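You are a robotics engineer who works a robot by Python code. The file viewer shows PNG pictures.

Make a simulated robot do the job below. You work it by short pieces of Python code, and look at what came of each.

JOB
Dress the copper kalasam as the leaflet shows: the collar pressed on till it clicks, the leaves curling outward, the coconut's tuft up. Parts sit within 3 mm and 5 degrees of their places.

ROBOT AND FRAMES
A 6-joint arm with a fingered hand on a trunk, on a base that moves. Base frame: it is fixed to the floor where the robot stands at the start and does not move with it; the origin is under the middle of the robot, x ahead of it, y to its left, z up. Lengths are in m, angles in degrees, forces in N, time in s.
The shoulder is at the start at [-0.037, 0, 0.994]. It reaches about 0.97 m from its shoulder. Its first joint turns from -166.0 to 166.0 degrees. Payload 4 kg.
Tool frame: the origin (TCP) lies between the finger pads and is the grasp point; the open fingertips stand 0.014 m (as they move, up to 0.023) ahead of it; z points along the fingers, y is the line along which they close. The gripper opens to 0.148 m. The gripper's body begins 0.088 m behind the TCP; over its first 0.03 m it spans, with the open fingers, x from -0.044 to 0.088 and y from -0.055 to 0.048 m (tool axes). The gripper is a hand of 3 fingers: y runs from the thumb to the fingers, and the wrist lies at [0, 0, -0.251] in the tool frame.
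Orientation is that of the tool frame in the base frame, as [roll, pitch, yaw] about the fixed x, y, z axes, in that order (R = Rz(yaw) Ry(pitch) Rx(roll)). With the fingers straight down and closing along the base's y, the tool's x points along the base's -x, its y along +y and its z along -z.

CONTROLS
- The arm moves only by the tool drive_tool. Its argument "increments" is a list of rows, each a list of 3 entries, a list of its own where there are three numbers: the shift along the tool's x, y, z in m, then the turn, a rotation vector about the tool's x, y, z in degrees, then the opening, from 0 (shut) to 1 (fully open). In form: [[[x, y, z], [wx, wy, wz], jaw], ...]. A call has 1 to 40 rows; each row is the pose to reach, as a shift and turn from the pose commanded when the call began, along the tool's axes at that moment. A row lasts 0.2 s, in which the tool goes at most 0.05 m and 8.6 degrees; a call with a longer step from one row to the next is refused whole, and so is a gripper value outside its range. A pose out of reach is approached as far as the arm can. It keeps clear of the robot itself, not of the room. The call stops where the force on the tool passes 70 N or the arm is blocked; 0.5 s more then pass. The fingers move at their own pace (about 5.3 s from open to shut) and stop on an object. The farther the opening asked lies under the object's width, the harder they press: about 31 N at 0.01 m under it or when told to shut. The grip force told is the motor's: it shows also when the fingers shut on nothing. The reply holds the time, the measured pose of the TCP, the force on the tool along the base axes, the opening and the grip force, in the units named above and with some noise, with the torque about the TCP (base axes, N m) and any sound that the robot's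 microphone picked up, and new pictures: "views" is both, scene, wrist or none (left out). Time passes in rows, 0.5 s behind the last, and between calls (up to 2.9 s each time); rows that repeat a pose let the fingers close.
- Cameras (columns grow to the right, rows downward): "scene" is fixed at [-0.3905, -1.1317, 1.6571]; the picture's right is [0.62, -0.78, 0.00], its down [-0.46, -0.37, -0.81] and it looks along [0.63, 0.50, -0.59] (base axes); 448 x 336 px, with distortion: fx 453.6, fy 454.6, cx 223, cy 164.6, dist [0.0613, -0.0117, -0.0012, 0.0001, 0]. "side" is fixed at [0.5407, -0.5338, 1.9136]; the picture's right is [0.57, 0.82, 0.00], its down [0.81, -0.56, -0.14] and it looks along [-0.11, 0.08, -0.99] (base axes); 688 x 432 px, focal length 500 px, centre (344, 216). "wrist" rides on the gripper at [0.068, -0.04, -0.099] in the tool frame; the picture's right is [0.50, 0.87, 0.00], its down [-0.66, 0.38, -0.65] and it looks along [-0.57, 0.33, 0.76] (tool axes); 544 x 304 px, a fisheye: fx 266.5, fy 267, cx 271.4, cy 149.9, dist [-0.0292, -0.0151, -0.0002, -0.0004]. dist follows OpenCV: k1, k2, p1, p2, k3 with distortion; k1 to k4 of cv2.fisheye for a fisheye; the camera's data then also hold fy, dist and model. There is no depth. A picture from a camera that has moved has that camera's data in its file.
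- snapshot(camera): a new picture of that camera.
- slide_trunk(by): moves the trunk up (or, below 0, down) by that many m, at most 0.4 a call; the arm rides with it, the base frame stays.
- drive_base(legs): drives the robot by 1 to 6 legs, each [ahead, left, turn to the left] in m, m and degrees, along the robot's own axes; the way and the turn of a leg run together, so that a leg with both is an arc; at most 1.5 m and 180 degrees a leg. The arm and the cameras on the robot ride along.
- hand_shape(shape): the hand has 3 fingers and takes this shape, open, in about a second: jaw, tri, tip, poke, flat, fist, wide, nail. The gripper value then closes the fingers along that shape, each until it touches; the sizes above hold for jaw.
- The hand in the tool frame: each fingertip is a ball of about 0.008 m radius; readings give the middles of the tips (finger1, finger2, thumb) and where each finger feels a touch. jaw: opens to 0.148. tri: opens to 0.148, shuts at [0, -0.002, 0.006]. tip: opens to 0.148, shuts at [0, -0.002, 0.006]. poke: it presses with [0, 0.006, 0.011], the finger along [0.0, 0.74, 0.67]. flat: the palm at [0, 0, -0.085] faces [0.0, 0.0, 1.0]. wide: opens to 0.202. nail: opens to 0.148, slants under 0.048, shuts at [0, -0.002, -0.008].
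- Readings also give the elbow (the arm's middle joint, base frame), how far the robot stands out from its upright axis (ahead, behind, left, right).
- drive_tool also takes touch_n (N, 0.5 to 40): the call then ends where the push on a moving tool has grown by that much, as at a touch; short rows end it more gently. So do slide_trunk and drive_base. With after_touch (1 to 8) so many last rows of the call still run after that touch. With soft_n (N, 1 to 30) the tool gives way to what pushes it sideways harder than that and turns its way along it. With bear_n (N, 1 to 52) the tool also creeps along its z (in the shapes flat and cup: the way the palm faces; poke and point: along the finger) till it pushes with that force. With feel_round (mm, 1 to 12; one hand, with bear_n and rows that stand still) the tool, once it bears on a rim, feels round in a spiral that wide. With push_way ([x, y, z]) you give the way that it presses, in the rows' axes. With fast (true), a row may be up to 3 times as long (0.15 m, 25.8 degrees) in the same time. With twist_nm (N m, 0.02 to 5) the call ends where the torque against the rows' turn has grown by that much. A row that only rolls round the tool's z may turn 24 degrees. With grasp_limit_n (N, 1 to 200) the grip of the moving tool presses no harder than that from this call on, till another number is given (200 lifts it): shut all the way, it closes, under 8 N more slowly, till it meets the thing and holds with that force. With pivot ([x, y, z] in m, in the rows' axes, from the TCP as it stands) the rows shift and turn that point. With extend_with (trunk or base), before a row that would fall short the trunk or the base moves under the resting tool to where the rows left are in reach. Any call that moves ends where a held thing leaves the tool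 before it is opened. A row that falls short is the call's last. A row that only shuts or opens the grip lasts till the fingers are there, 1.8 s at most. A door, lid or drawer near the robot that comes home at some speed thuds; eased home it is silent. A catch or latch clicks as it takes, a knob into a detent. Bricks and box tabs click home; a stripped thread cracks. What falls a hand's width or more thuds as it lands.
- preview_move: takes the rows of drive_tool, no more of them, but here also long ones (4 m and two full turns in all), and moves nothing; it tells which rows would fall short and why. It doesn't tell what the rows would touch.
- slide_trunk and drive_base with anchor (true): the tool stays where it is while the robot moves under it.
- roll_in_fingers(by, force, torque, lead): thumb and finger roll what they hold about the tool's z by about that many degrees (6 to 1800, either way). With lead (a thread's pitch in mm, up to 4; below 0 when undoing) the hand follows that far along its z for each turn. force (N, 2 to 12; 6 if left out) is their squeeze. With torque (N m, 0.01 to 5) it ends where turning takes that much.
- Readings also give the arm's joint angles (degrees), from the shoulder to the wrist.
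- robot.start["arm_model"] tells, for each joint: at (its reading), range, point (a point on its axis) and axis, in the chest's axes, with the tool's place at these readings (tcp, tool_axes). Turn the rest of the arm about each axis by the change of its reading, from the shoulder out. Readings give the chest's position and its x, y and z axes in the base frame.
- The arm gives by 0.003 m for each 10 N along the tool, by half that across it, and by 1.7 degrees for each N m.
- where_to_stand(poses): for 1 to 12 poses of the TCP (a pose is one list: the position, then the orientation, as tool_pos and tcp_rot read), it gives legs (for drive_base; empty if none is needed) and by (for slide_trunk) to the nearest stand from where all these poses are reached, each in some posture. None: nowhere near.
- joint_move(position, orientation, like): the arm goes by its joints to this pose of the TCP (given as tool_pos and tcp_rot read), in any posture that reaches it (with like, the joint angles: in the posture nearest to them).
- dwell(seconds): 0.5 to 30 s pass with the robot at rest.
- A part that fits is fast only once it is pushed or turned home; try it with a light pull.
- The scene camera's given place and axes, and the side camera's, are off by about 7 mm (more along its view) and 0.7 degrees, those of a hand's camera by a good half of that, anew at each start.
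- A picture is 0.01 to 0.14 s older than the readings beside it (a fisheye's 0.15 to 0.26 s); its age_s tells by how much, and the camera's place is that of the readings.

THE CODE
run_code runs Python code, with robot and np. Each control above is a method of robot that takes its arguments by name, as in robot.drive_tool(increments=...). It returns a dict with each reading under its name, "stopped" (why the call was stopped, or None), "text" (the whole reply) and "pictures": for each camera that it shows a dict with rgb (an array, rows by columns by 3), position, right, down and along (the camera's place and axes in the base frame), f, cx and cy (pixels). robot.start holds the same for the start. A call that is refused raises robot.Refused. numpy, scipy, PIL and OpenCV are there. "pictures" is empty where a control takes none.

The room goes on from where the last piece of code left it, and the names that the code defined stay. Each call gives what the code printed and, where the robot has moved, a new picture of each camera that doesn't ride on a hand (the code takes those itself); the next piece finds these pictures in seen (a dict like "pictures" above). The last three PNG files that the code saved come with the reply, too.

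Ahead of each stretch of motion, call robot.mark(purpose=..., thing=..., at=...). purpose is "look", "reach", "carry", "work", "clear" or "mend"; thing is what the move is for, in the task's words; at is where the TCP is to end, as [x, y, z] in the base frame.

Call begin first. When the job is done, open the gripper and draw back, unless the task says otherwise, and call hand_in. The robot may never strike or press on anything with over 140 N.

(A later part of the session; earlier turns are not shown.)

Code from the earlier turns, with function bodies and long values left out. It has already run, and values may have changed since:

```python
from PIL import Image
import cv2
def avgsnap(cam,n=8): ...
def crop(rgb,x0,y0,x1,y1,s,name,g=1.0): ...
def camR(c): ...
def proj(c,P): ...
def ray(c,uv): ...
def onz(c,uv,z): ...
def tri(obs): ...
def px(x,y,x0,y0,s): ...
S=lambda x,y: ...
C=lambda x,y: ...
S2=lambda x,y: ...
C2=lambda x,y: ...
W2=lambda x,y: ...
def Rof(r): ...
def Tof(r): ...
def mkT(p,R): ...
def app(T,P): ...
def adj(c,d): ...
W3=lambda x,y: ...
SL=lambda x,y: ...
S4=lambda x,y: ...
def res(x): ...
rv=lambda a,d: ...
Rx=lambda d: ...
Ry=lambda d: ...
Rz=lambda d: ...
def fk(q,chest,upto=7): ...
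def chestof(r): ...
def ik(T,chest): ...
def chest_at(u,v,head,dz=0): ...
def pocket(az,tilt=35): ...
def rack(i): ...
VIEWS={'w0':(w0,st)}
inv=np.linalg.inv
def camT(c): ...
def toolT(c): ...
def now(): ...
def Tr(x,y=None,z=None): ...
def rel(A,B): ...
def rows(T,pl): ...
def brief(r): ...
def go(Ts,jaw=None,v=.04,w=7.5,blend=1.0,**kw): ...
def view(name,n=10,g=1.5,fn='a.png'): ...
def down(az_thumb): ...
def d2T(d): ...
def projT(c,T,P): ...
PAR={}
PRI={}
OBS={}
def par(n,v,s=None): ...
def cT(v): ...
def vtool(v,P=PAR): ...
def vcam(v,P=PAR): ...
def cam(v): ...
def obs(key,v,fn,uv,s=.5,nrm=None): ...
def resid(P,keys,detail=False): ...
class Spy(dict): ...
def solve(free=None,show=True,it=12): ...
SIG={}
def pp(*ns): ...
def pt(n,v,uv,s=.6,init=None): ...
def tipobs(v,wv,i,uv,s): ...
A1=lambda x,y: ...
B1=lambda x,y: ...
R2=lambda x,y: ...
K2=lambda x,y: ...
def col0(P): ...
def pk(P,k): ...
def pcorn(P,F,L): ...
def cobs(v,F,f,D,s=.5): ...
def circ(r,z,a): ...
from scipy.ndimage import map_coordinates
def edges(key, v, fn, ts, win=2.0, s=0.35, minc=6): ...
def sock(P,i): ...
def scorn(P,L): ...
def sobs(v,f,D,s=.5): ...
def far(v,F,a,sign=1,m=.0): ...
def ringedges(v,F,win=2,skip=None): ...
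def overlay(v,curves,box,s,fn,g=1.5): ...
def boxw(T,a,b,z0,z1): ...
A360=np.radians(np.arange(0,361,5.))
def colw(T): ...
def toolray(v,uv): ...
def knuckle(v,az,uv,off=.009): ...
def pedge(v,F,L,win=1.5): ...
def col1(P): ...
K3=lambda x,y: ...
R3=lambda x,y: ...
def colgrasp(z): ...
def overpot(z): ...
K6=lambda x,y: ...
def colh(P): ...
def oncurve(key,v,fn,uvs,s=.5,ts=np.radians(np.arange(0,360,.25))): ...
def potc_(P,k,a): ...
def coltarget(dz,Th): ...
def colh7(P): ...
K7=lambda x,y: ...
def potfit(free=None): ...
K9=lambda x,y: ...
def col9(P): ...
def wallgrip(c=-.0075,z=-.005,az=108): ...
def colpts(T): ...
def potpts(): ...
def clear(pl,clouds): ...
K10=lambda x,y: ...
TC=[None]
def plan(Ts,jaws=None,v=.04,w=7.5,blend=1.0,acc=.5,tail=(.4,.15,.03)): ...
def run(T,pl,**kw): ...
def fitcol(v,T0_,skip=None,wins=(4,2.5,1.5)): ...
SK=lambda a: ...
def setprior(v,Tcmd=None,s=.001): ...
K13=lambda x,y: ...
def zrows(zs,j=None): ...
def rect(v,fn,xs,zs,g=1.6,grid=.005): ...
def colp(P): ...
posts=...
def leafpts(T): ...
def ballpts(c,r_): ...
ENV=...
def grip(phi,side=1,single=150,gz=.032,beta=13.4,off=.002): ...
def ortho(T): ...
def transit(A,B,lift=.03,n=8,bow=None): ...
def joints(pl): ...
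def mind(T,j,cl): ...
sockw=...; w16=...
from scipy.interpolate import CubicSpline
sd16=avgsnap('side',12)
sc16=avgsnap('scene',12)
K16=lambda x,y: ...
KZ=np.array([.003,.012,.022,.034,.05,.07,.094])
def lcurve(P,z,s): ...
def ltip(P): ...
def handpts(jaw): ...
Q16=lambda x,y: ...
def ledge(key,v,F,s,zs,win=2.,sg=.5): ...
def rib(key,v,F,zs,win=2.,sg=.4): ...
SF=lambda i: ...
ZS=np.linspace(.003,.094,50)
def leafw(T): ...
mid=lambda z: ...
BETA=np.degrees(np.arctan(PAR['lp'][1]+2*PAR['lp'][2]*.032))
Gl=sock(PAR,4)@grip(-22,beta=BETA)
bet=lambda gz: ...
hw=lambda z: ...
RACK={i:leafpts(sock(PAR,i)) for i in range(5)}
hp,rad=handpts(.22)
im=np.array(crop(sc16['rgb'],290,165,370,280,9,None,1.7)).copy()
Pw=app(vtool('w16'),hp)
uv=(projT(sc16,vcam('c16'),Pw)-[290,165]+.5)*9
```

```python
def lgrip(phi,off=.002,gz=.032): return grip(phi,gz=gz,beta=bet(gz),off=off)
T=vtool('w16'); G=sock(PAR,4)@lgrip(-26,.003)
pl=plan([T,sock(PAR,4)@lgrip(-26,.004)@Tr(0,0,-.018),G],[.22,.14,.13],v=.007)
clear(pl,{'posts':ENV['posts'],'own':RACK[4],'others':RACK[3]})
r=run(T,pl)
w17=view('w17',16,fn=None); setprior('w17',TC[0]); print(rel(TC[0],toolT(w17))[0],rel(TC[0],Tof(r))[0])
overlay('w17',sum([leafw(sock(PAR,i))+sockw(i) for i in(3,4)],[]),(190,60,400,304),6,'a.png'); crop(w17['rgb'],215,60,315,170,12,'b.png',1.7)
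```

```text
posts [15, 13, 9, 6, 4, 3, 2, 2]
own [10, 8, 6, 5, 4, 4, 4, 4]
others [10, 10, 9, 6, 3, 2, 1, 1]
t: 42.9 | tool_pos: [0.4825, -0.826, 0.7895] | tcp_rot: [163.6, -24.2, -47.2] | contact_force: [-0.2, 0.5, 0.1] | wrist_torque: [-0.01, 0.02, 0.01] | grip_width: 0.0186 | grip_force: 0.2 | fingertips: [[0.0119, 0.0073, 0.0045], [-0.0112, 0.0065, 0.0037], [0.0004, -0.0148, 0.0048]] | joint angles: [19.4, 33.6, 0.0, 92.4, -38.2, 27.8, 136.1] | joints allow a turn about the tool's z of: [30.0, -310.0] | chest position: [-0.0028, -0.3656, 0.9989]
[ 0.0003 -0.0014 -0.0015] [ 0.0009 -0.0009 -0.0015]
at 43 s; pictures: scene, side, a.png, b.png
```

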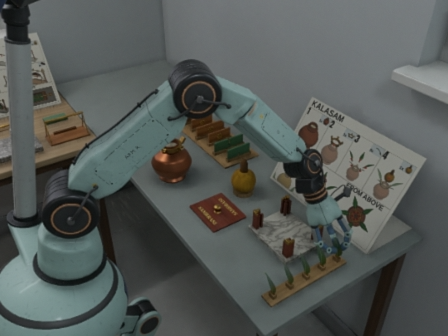

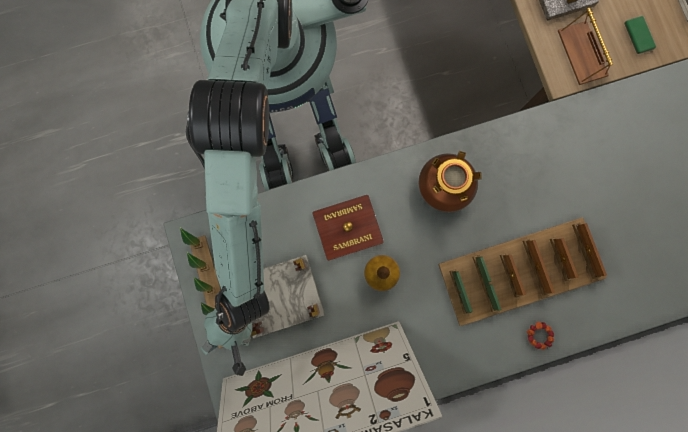

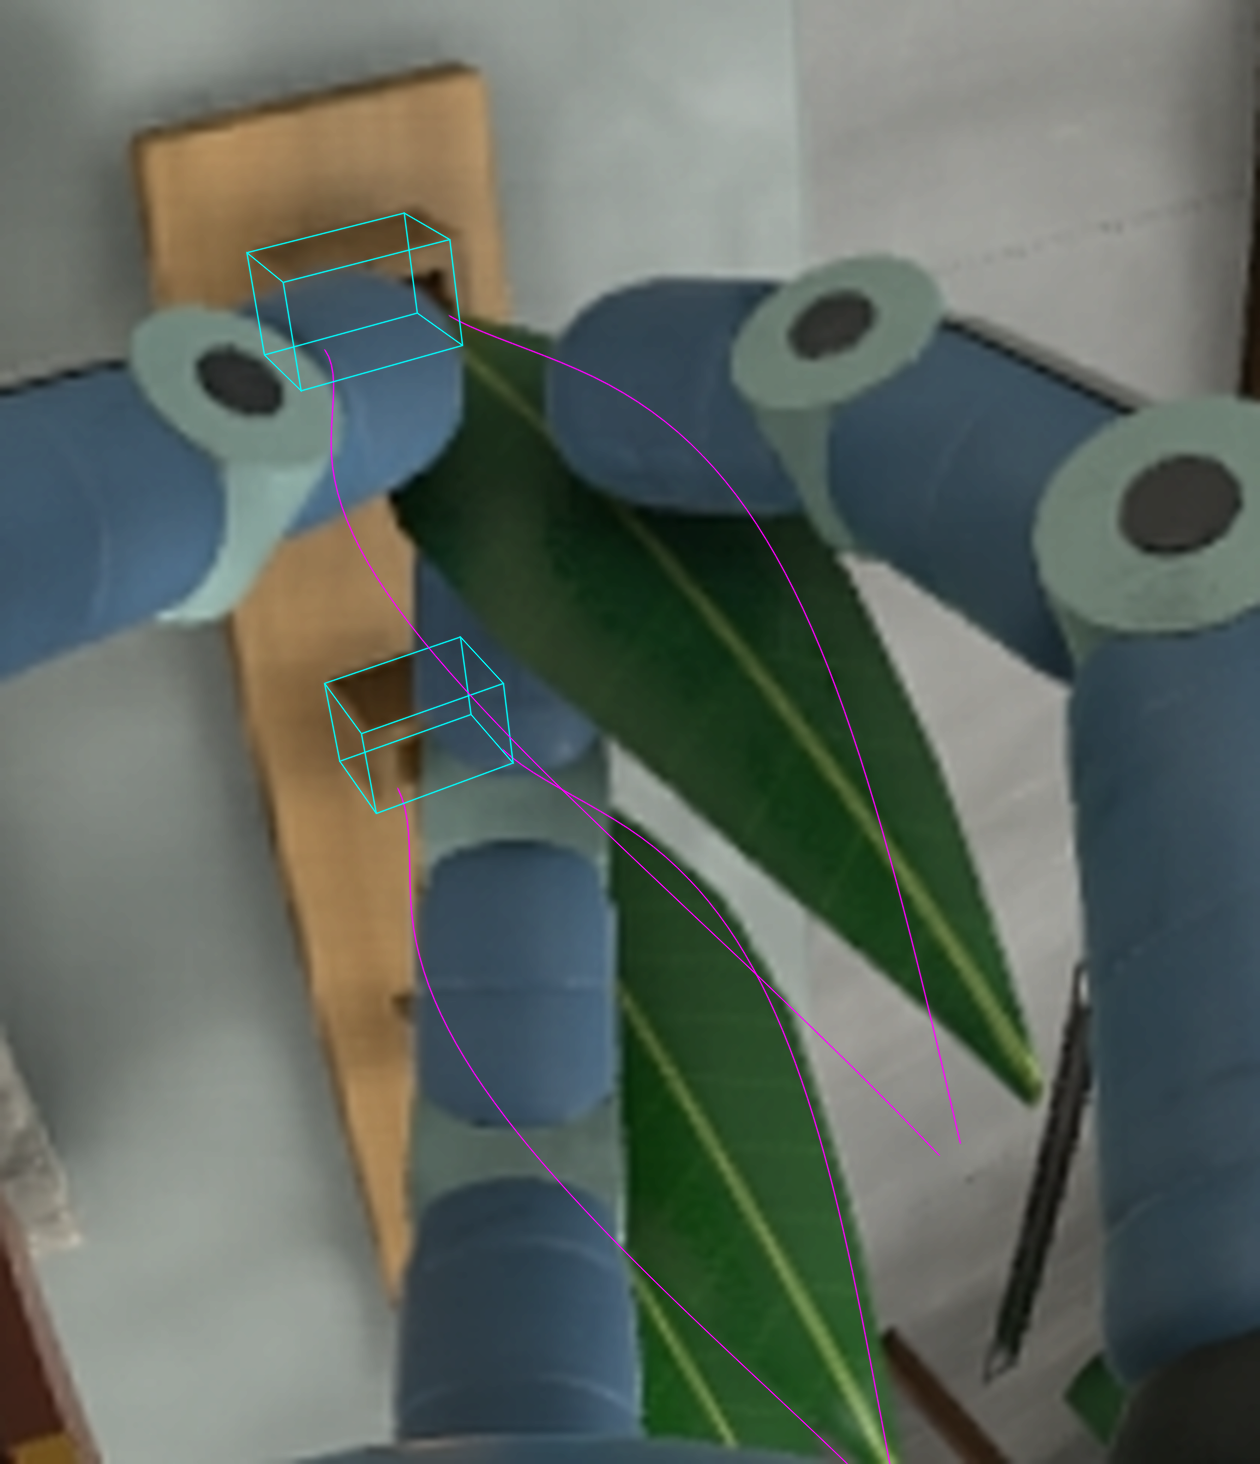

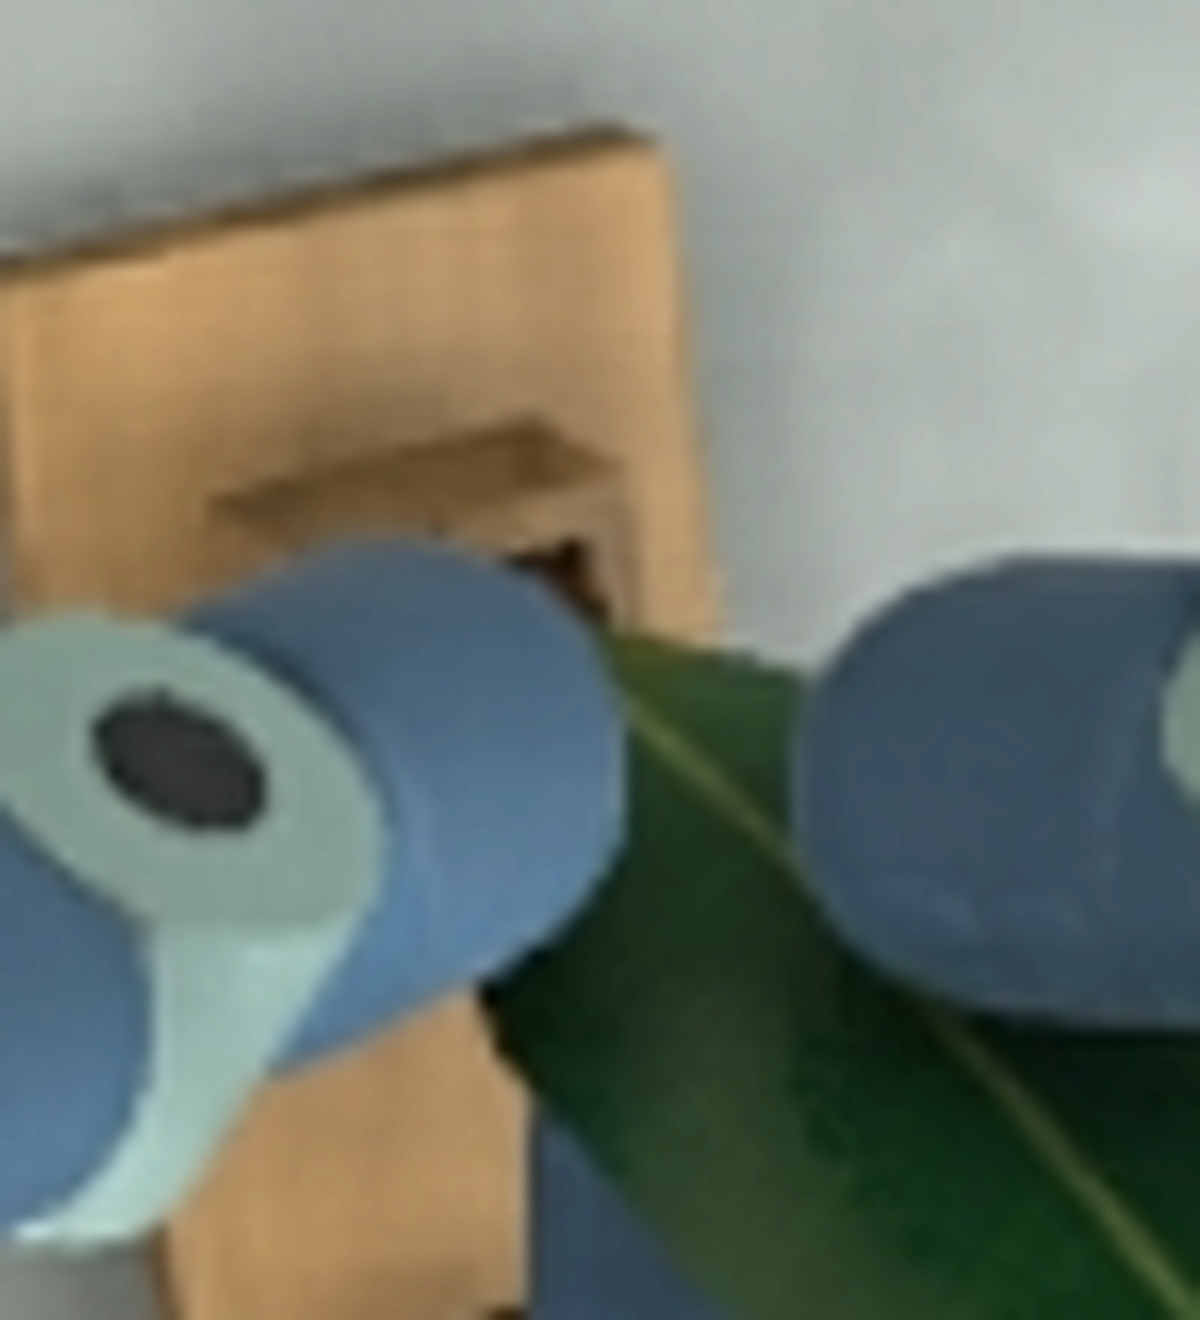

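```python
K17=lambda x,y:px(x,y,190,60,6); Q17=lambda x,y:px(x,y,215,60,12)
sobs('w17',lambda x,y:np.array([x,y]),{(4,-1,-1,1):Q17(207,500),(4,-1,1,1):Q17(535,418),(4,-1,1,0):Q17(622,468),(3,-1,-1,1):K17(328,682)})
pt('rkA','w16',K16(336,203),.7,sock(PAR,4)[:3,3]); pt('rkB','w16',K16(636,157),.7,sock(PAR,4)[:3,3]); pt('rkA','w17',K17(140,147),.7); pt('rkB','w17',K17(484,73),.7)
pt('rkA','w1',B1(207,812),.8); pt('rkB','s0',S(378,1070),.6); pt('rkA','s0',S(492,1035),.6)
solve(['d_w17','p_rkA','p_rkB'],show=False)
ledge('l3','w17',SF(3),1,np.linspace(.025,.07,10),2); rib('l3','w17',SF(3),np.linspace(.05,.08,8),2); solve(['d_w17','p_rkA','p_rkB']); pp('d_w17'); print(rel(TC[0],vtool('w17')))
def fitleaf(v,Lt,tipuv,zl,zr,zm,prior=None,extra=None,wins=(6,3,1.5)):
    # Lt: leaf pose in the tool frame (first guess); params: small motion about the grip point
    n='l_'+v; par(n,np.zeros(6),prior if prior is not None else [.002,.003,.002,.15,.15,.08]); Gp=Tr(mid(.035),0,.035); iG=inv(Gp)
    H=lambda P:Lt@Gp@d2T(P[n])@iG; F=lambda P:vtool(v,P)@H(P)
    if tipuv is not None: obs('ltip',v,lambda P:app(F(P),ltip(P)),tipuv,.8)
    if extra: extra(F,H)
    if tipuv is not None or extra: solve([n],show=False)
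    for win in wins:
        c=(ledge('lh',v,F,-1,zl,win,.4) if len(zl) else 0,ledge('lh',v,F,1,zr,win,.4) if len(zr) else 0,rib('lh',v,F,zm,win) if len(zm) else 0); solve([n],show=win==wins[-1])
    print(c,PAR[n][:3],np.degrees(PAR[n][3:]),'+-',SIG[n][:3],np.degrees(SIG[n][3:])); return H(PAR)
def insock(i,v,sg=.0007):
    def ex(F,H): OBS[('ins',v)]=(None,lambda P:app(inv(sock(P,i))@F(P),[0,0,-.008])-[0,0,-.008],None,sg,None)
    return ex
L17=fitleaf('w17',inv(vtool('w17'))@sock(PAR,4),K17(1035,1095),np.linspace(.042,.088,14),np.linspace(.056,.088,10),np.r_[.015,.02,np.linspace(.045,.085,12)],extra=insock(4,'w17'))
print(rel(sock(PAR,4),vtool('w17')@L17)); tp=app(inv(L17),r['fingertips']); print(tp,(tp[:,0]-mid(tp[:,2]))*np.cos(np.radians(bet(tp[:,2]))))
def stemw(T,col=(255,255,0),L=.014): return [(c,col) for c in boxw(T,.0015,.0048,0,-L)]
Lw=vtool('w17')@L17
overlay('w17',leafw(Lw)+stemw(Lw)+stemw(vtool('w17')@inv(lgrip(-26,gz=.042)),(255,0,0))+stemw(vtool('w17')@inv(lgrip(-20,gz=.045)),(0,255,0)),(190,60,400,260),7,'a.png')
```

```text
rms 0.5 bad {}
d_w17 [-0.0011  0.      0.0009 -0.0001  0.0002  0.0002] +- [0.0003 0.0002 0.0005 0.0017 0.0018 0.0017]
(array([-0.0008, -0.0014, -0.0007]), array([-0.2065,  0.0053,  0.233 ]))
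rms 0.56 bad {}
(np.int64(14), np.int64(10), np.int64(12)) [-0.0011  0.0024  0.0001] [-2.9515 -1.3157 -0.4583] +- [0.0007 0.0005 0.0005] [0.6141 1.177  0.7285]
(array([-0.0003,  0.0007,  0.    ]), array([-2.9515, -1.3157, -0.4583]))
[[-0.002   0.0059  0.0411]
 [ 0.0159 -0.0049  0.0311]
 [-0.0058 -0.0158  0.0294]] [-0.0087  0.0111 -0.0097]
at 43 s; pictures: a.png
```

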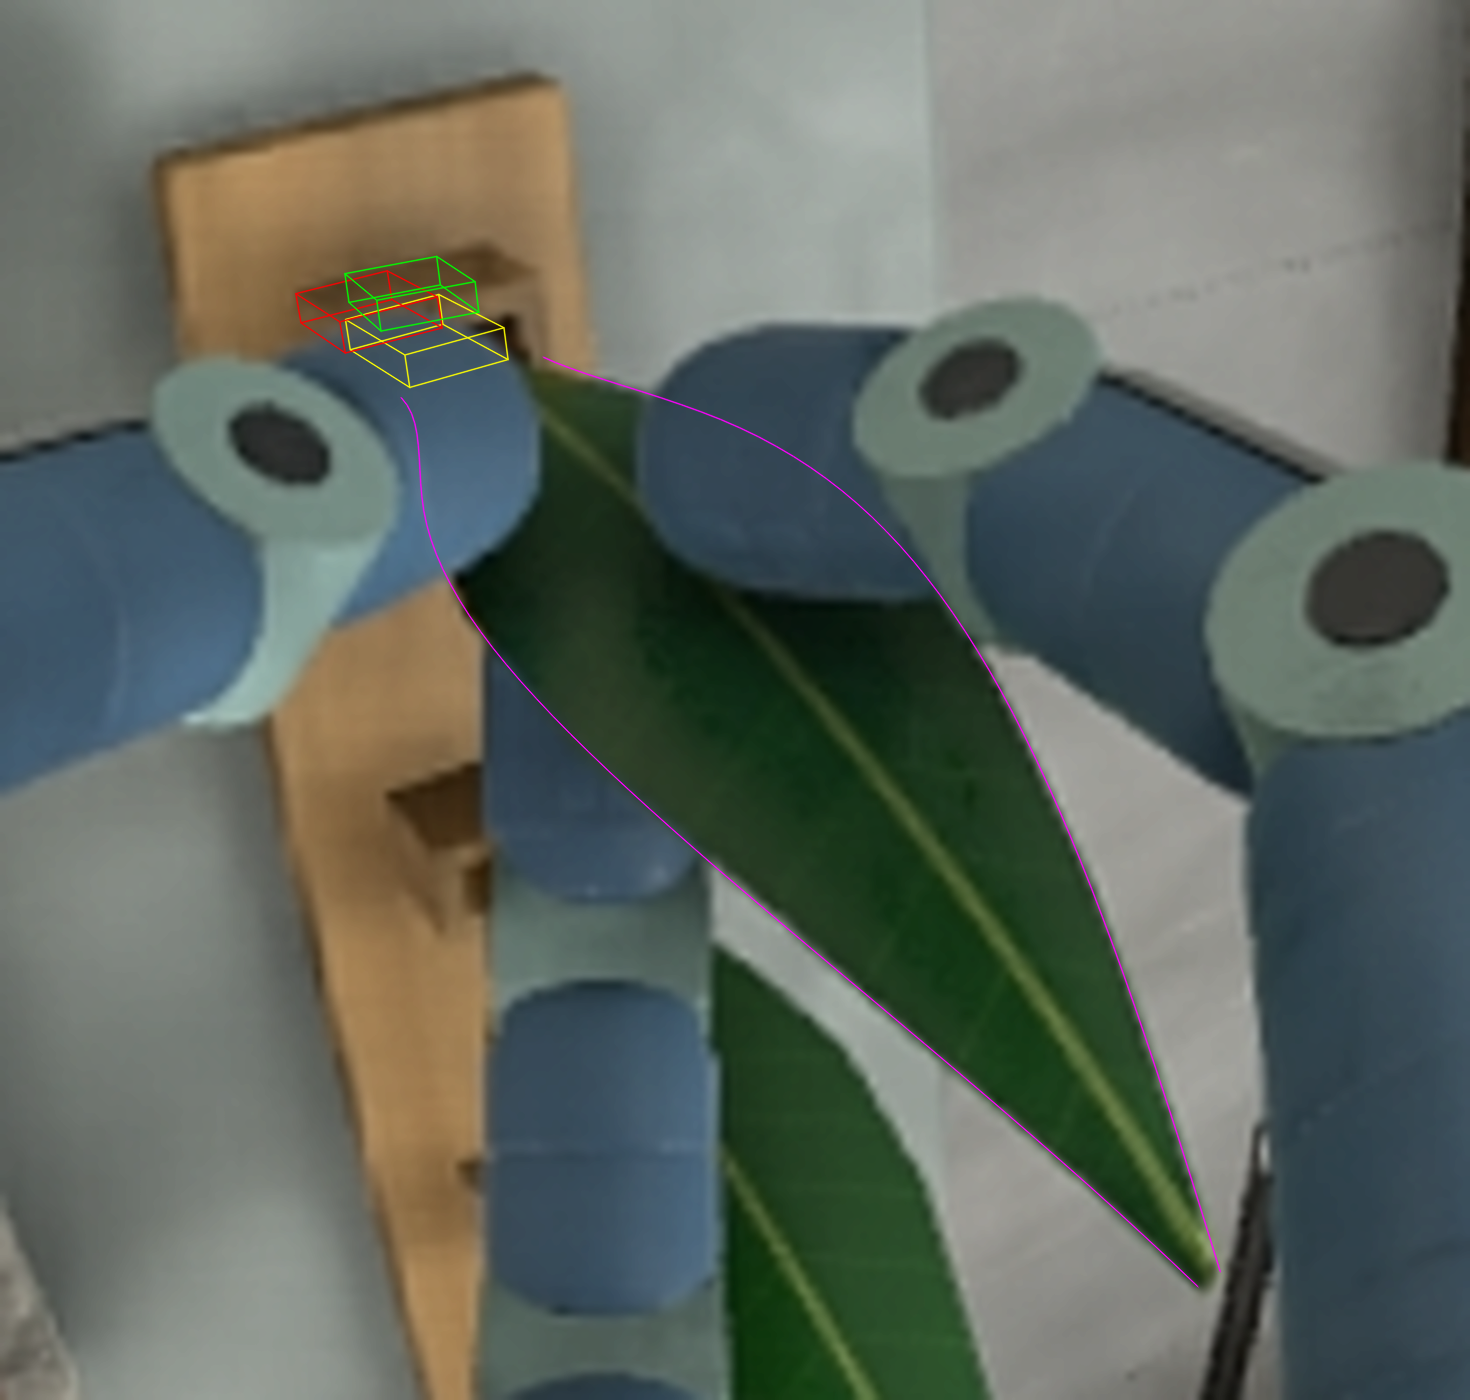

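```python
T=vtool('w17'); G=T@L17@lgrip(-24,.002,.038)
pl=plan([T,G],[.13,.13],v=.005,tail=(.4,))+[(G,0.),(G,0.)]
clear([(X,.08) for X,j in pl],{'others':RACK[3]})
r=run(T,pl,grasp_limit_n=15)
w18=view('w18',16,fn=None); setprior('w18',TC[0]); print(rel(TC[0],toolT(w18))[0],rel(TC[0],Tof(r))[0])
Lw=T@L17
overlay('w18',leafw(Lw)+stemw(Lw)+sockw(4)+sockw(3)+leafw(sock(PAR,3)),(190,60,400,260),7,'a.png'); crop(w18['rgb'],190,60,400,260,7,'b.png',1.7)
```

```text
others [3, 2, 2, 2, 2]
t: 43.6 | tool_pos: [0.482, -0.8269, 0.7904] | tcp_rot: [164.6, -23.9, -47.6] | contact_force: [0.0, -1.2, 0.2] | wrist_torque: [-0.01, 0.0, 0.0] | grip_width: 0.0186 | grip_force: 0.0 | fingertips: [[0.0155, 0.0091, 0.006], [-0.0148, 0.0086, 0.0053], [-0.0004, -0.0164, 0.0056]] | joint angles: [20.0, 33.5, 0.0, 91.9, -35.3, 27.7, 133.2] | joints allow a turn about the tool's z of: [40.0, -300.0] | chest position: [-0.0028, -0.3656, 0.999] | stopped in row 1: the held thing left the tool; the commanded pose is now the measured one
STOPPED stopped in row 1: the held thing left the tool; the commanded pose is now the measured one
[-0.0012 -0.0031  0.0036] [-0.0012 -0.0043  0.0027]
at 44 s; pictures: scene, side, a.png, b.png
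```

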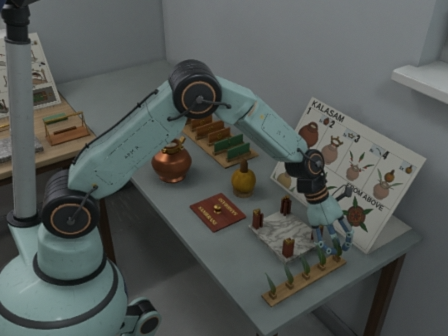

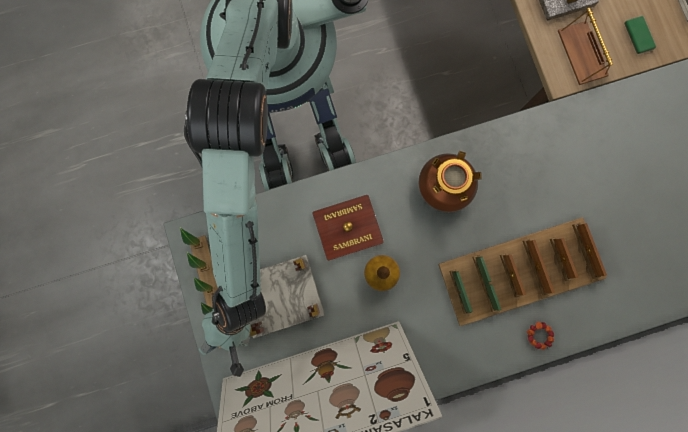

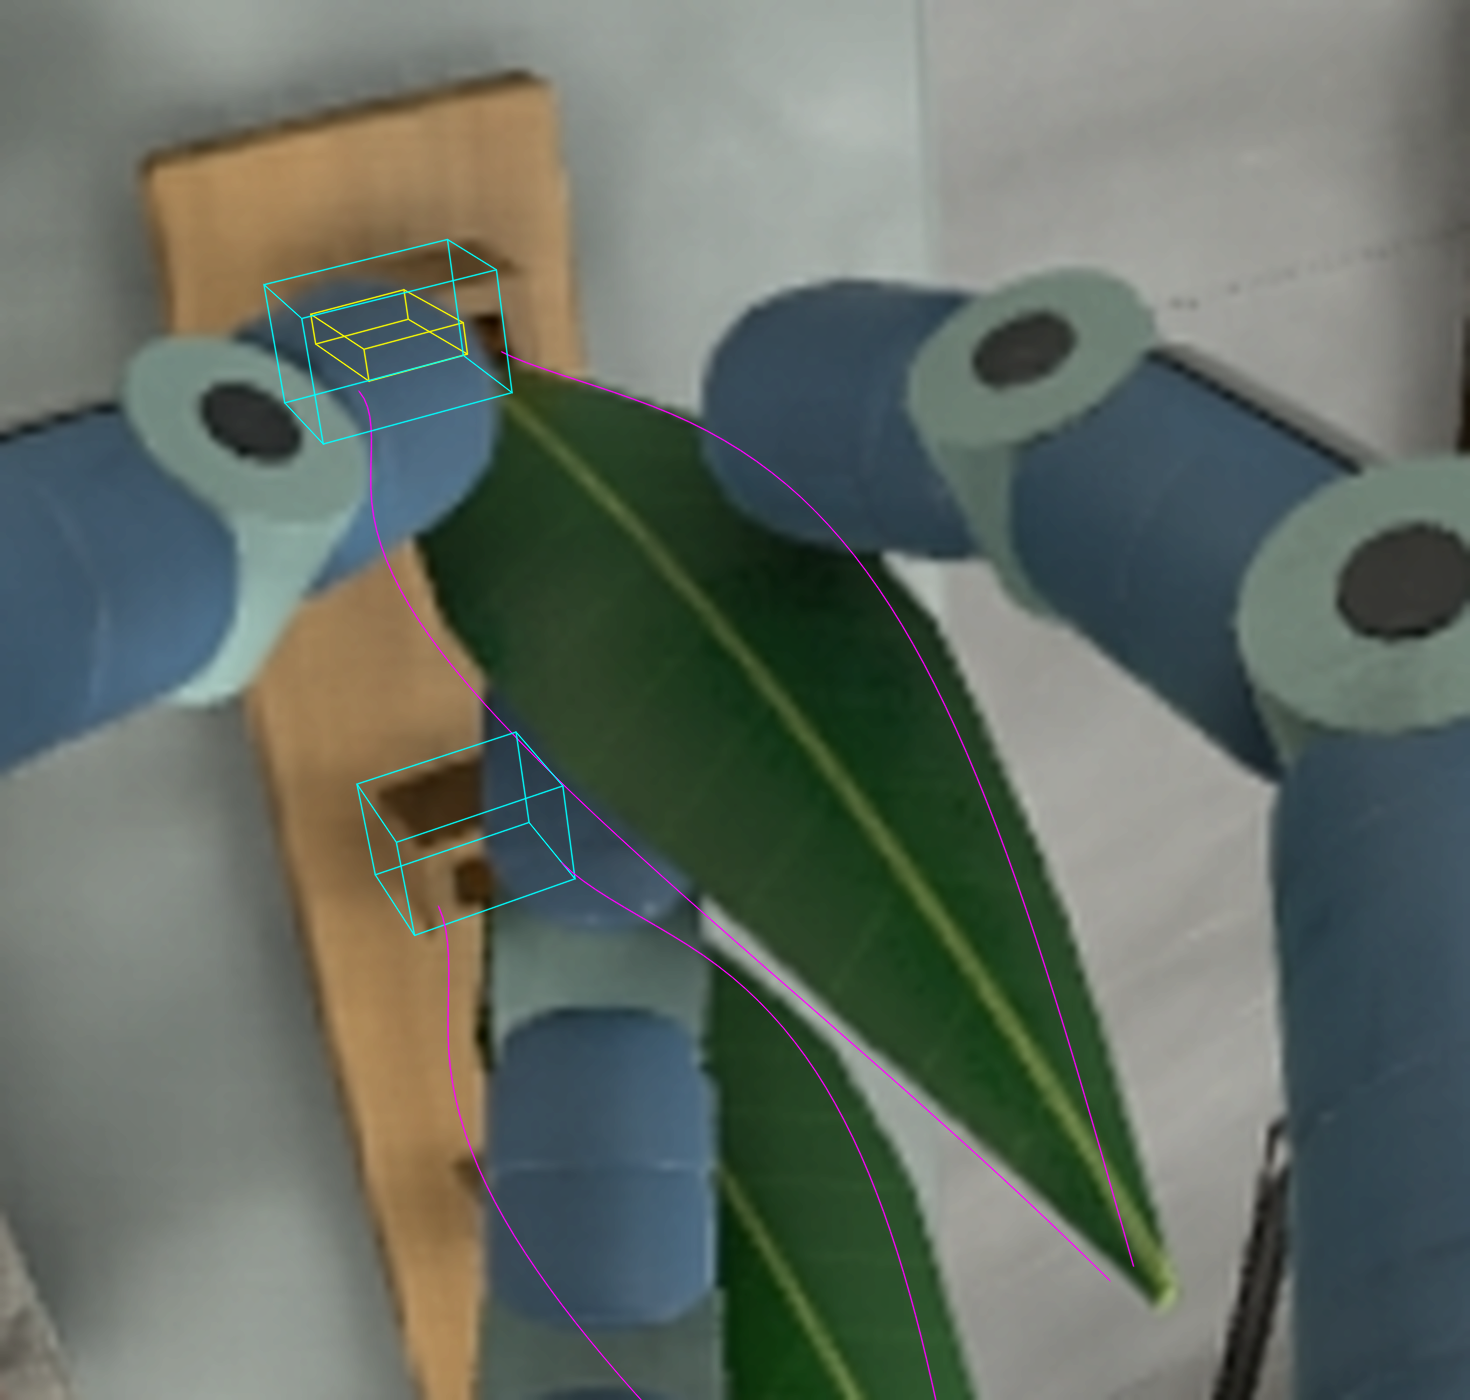

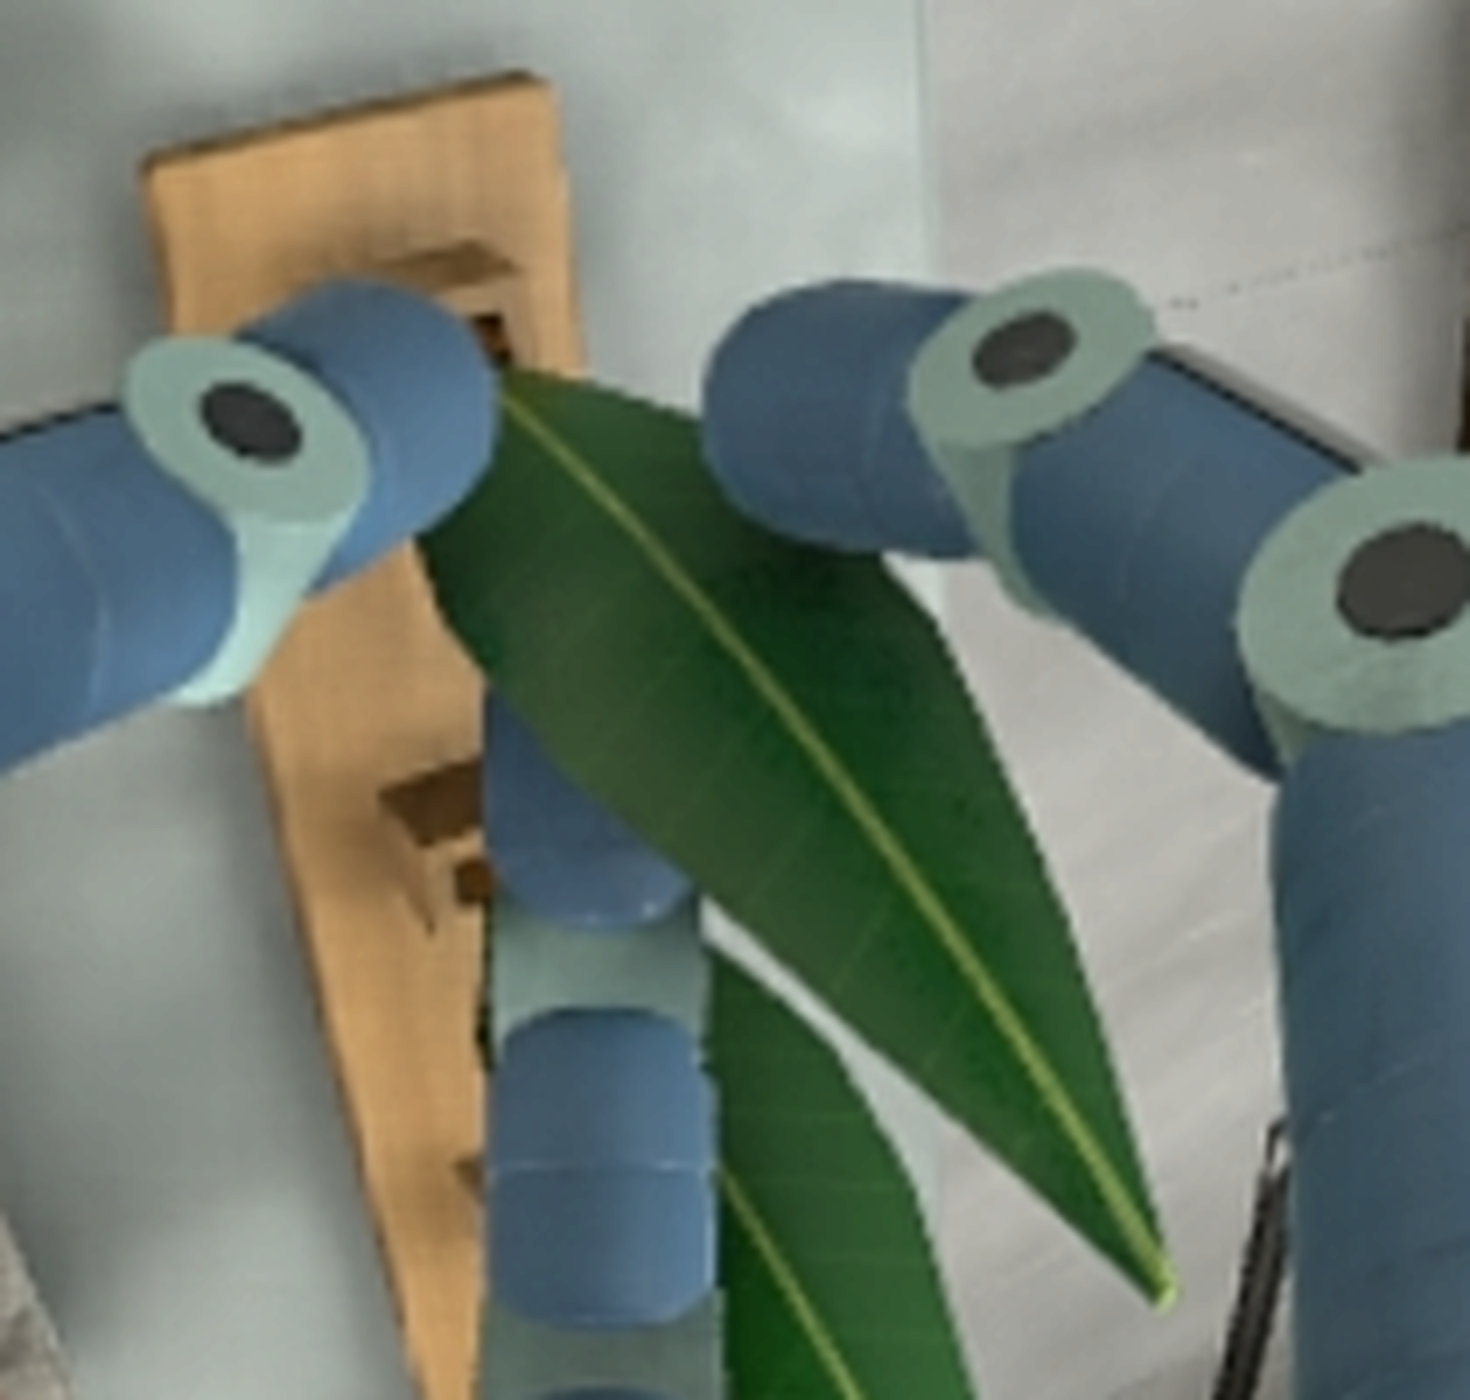

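```python
T=vtool('w18')@Tr(PAR['d_w17'][:3]-PRI['d_w17'][0][:3]); print(rel(T,G))
pl=plan([T,G],[.13,.13],v=.005,tail=(.4,))+[(G,0.),(G,0.)]
r=run(T,pl,grasp_limit_n=15)
w19=view('w19',16,fn=None); setprior('w19',TC[0]); print(rel(TC[0],toolT(w19))[0],rel(TC[0],Tof(r))[0])
overlay('w19',leafw(Lw)+stemw(Lw)+sockw(4)+sockw(3)+leafw(sock(PAR,3)),(190,60,400,260),7,'a.png'); crop(w19['rgb'],215,60,315,170,12,'b.png',1.7)
```

```text
(array([ 0.002 ,  0.0032, -0.0023]), array([ 3.6146, -1.6478,  0.9005]))
t: 46.0 | tool_pos: [0.4812, -0.8308, 0.7937] | tcp_rot: [168.8, -22.5, -48.9] | contact_force: [-0.2, 0.2, -0.1] | mean force: [0.07, 0.16, -0.04] | wrist_torque: [0.01, 0.01, 0.01] | grip_width: 0.0023 | grip_force: 15.3 | fingertips: [[0.0066, 0.0035, 0.0054], [-0.0079, 0.0052, 0.0058], [0.0003, -0.0069, 0.0056]] | touch: [-, [-0.0043, 0.0028, 0.0053], -] | joint angles: [22.1, 33.0, 0.0, 91.2, -23.9, 27.0, 121.9] | joints allow a turn about the tool's z of: [50.0, -290.0] | chest position: [-0.0029, -0.3655, 0.999]
[ 0.0016 -0.0002  0.0014] [ 0.0023 -0.0008  0.0013]
at 46 s; pictures: scene, side, a.png, b.png
```

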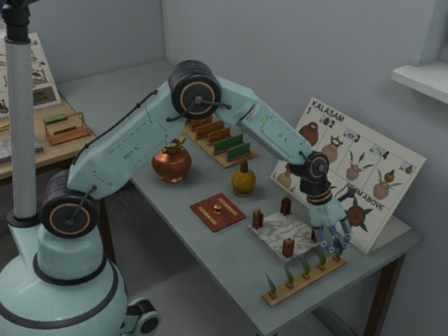

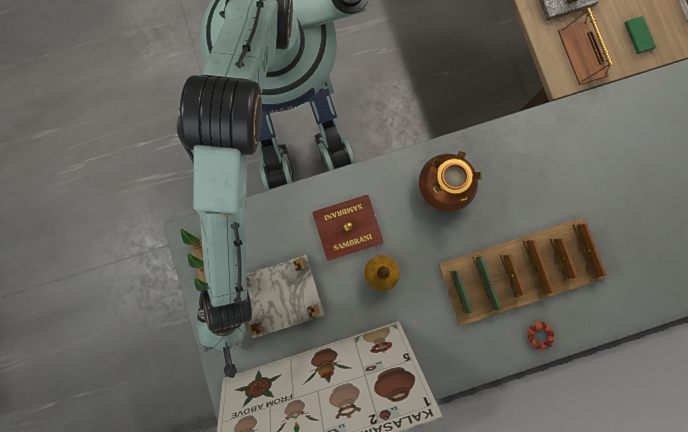

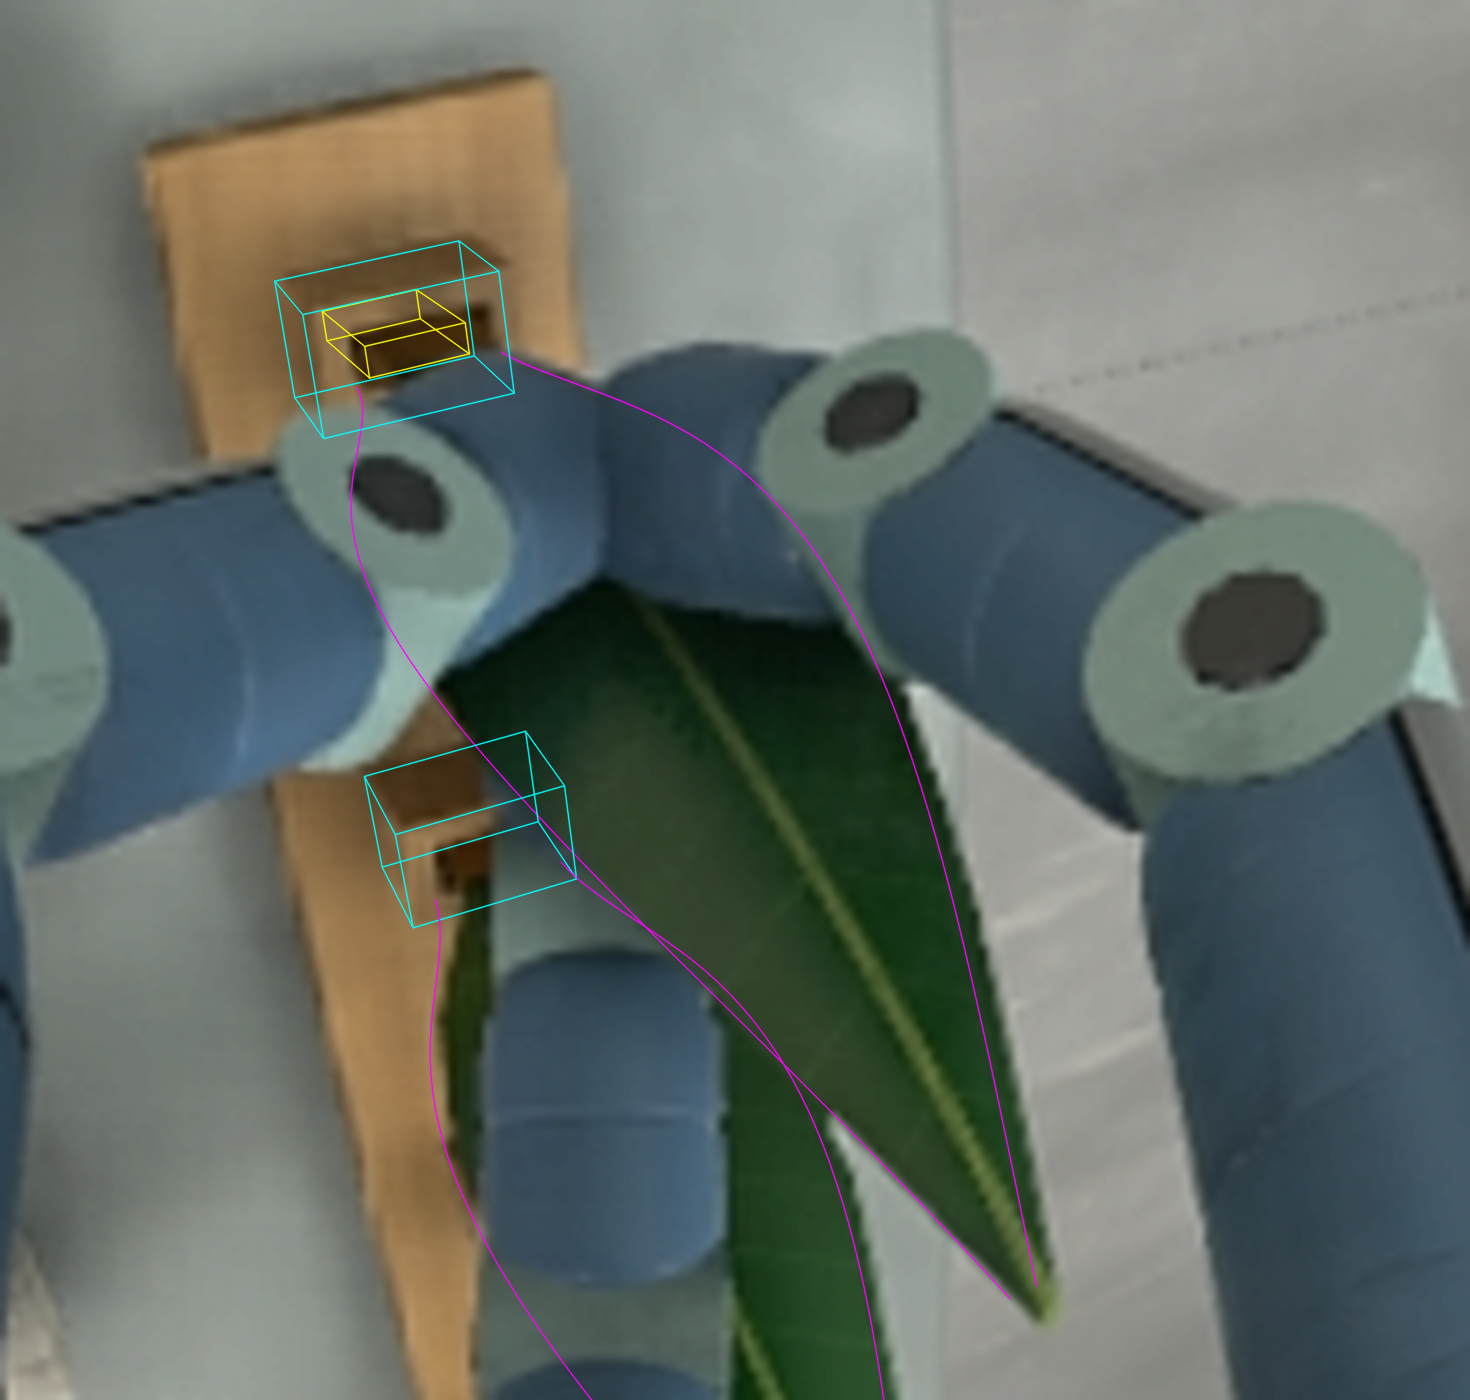

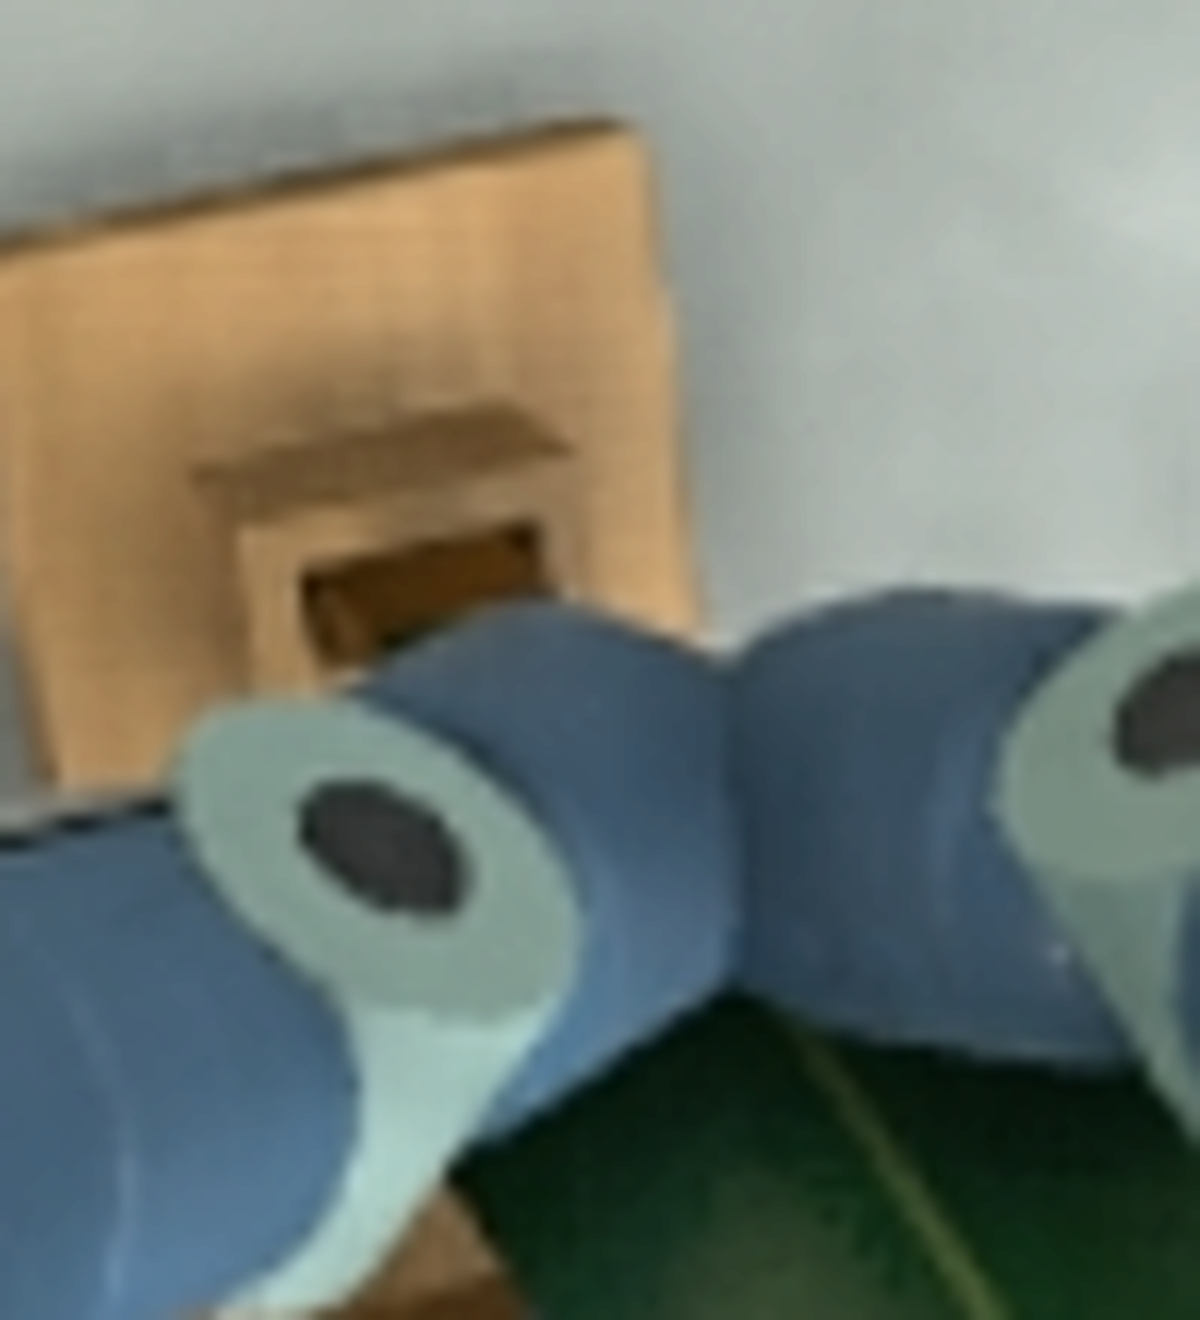

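```python
T=TC[0]; robot.mark(purpose='carry',thing='leaf',at=(colp(PAR)@pk(PAR,3)@lgrip(-24,.002,.038))[:3,3].tolist())
r=run(T,[(Tr(0,0,z)@T,0.) for z in(.0003,.001,.003,.0047,.005)],grasp_limit_n=200)
w20=view('w20',16,fn=None); setprior('w20',TC[0]); print(rel(TC[0],toolT(w20))[0],rel(TC[0],Tof(r))[0])
Image.fromarray(np.hstack([np.array(crop(VIEWS[v][0]['rgb'],210,60,360,260,6,None,1.7)) for v in('w19','w20')])).save('a.png')
```

```text
t: 47.3 | tool_pos: [0.4817, -0.8291, 0.7991] | tcp_rot: [168.8, -22.5, -48.9] | contact_force: [0.4, -0.8, -0.2] | wrist_torque: [0.0, 0.02, -0.02] | grip_width: 0.0026 | grip_force: 31.3 | fingertips: [[0.0049, 0.003, 0.0045], [-0.0071, 0.0051, 0.0051], [0.0005, -0.0064, 0.0039]] | touch: [-, [-0.0039, 0.0035, 0.0055], -] | joint angles: [22.0, 32.5, 0.0, 91.1, -23.5, 27.6, 121.5] | joints allow a turn about the tool's z of: [50.0, -290.0] | chest position: [-0.0029, -0.3655, 0.999]
[ 0.0012 -0.0006  0.0002] [ 0.0016 -0.0021  0.0003]
at 47 s; pictures: scene, side, a.png
```

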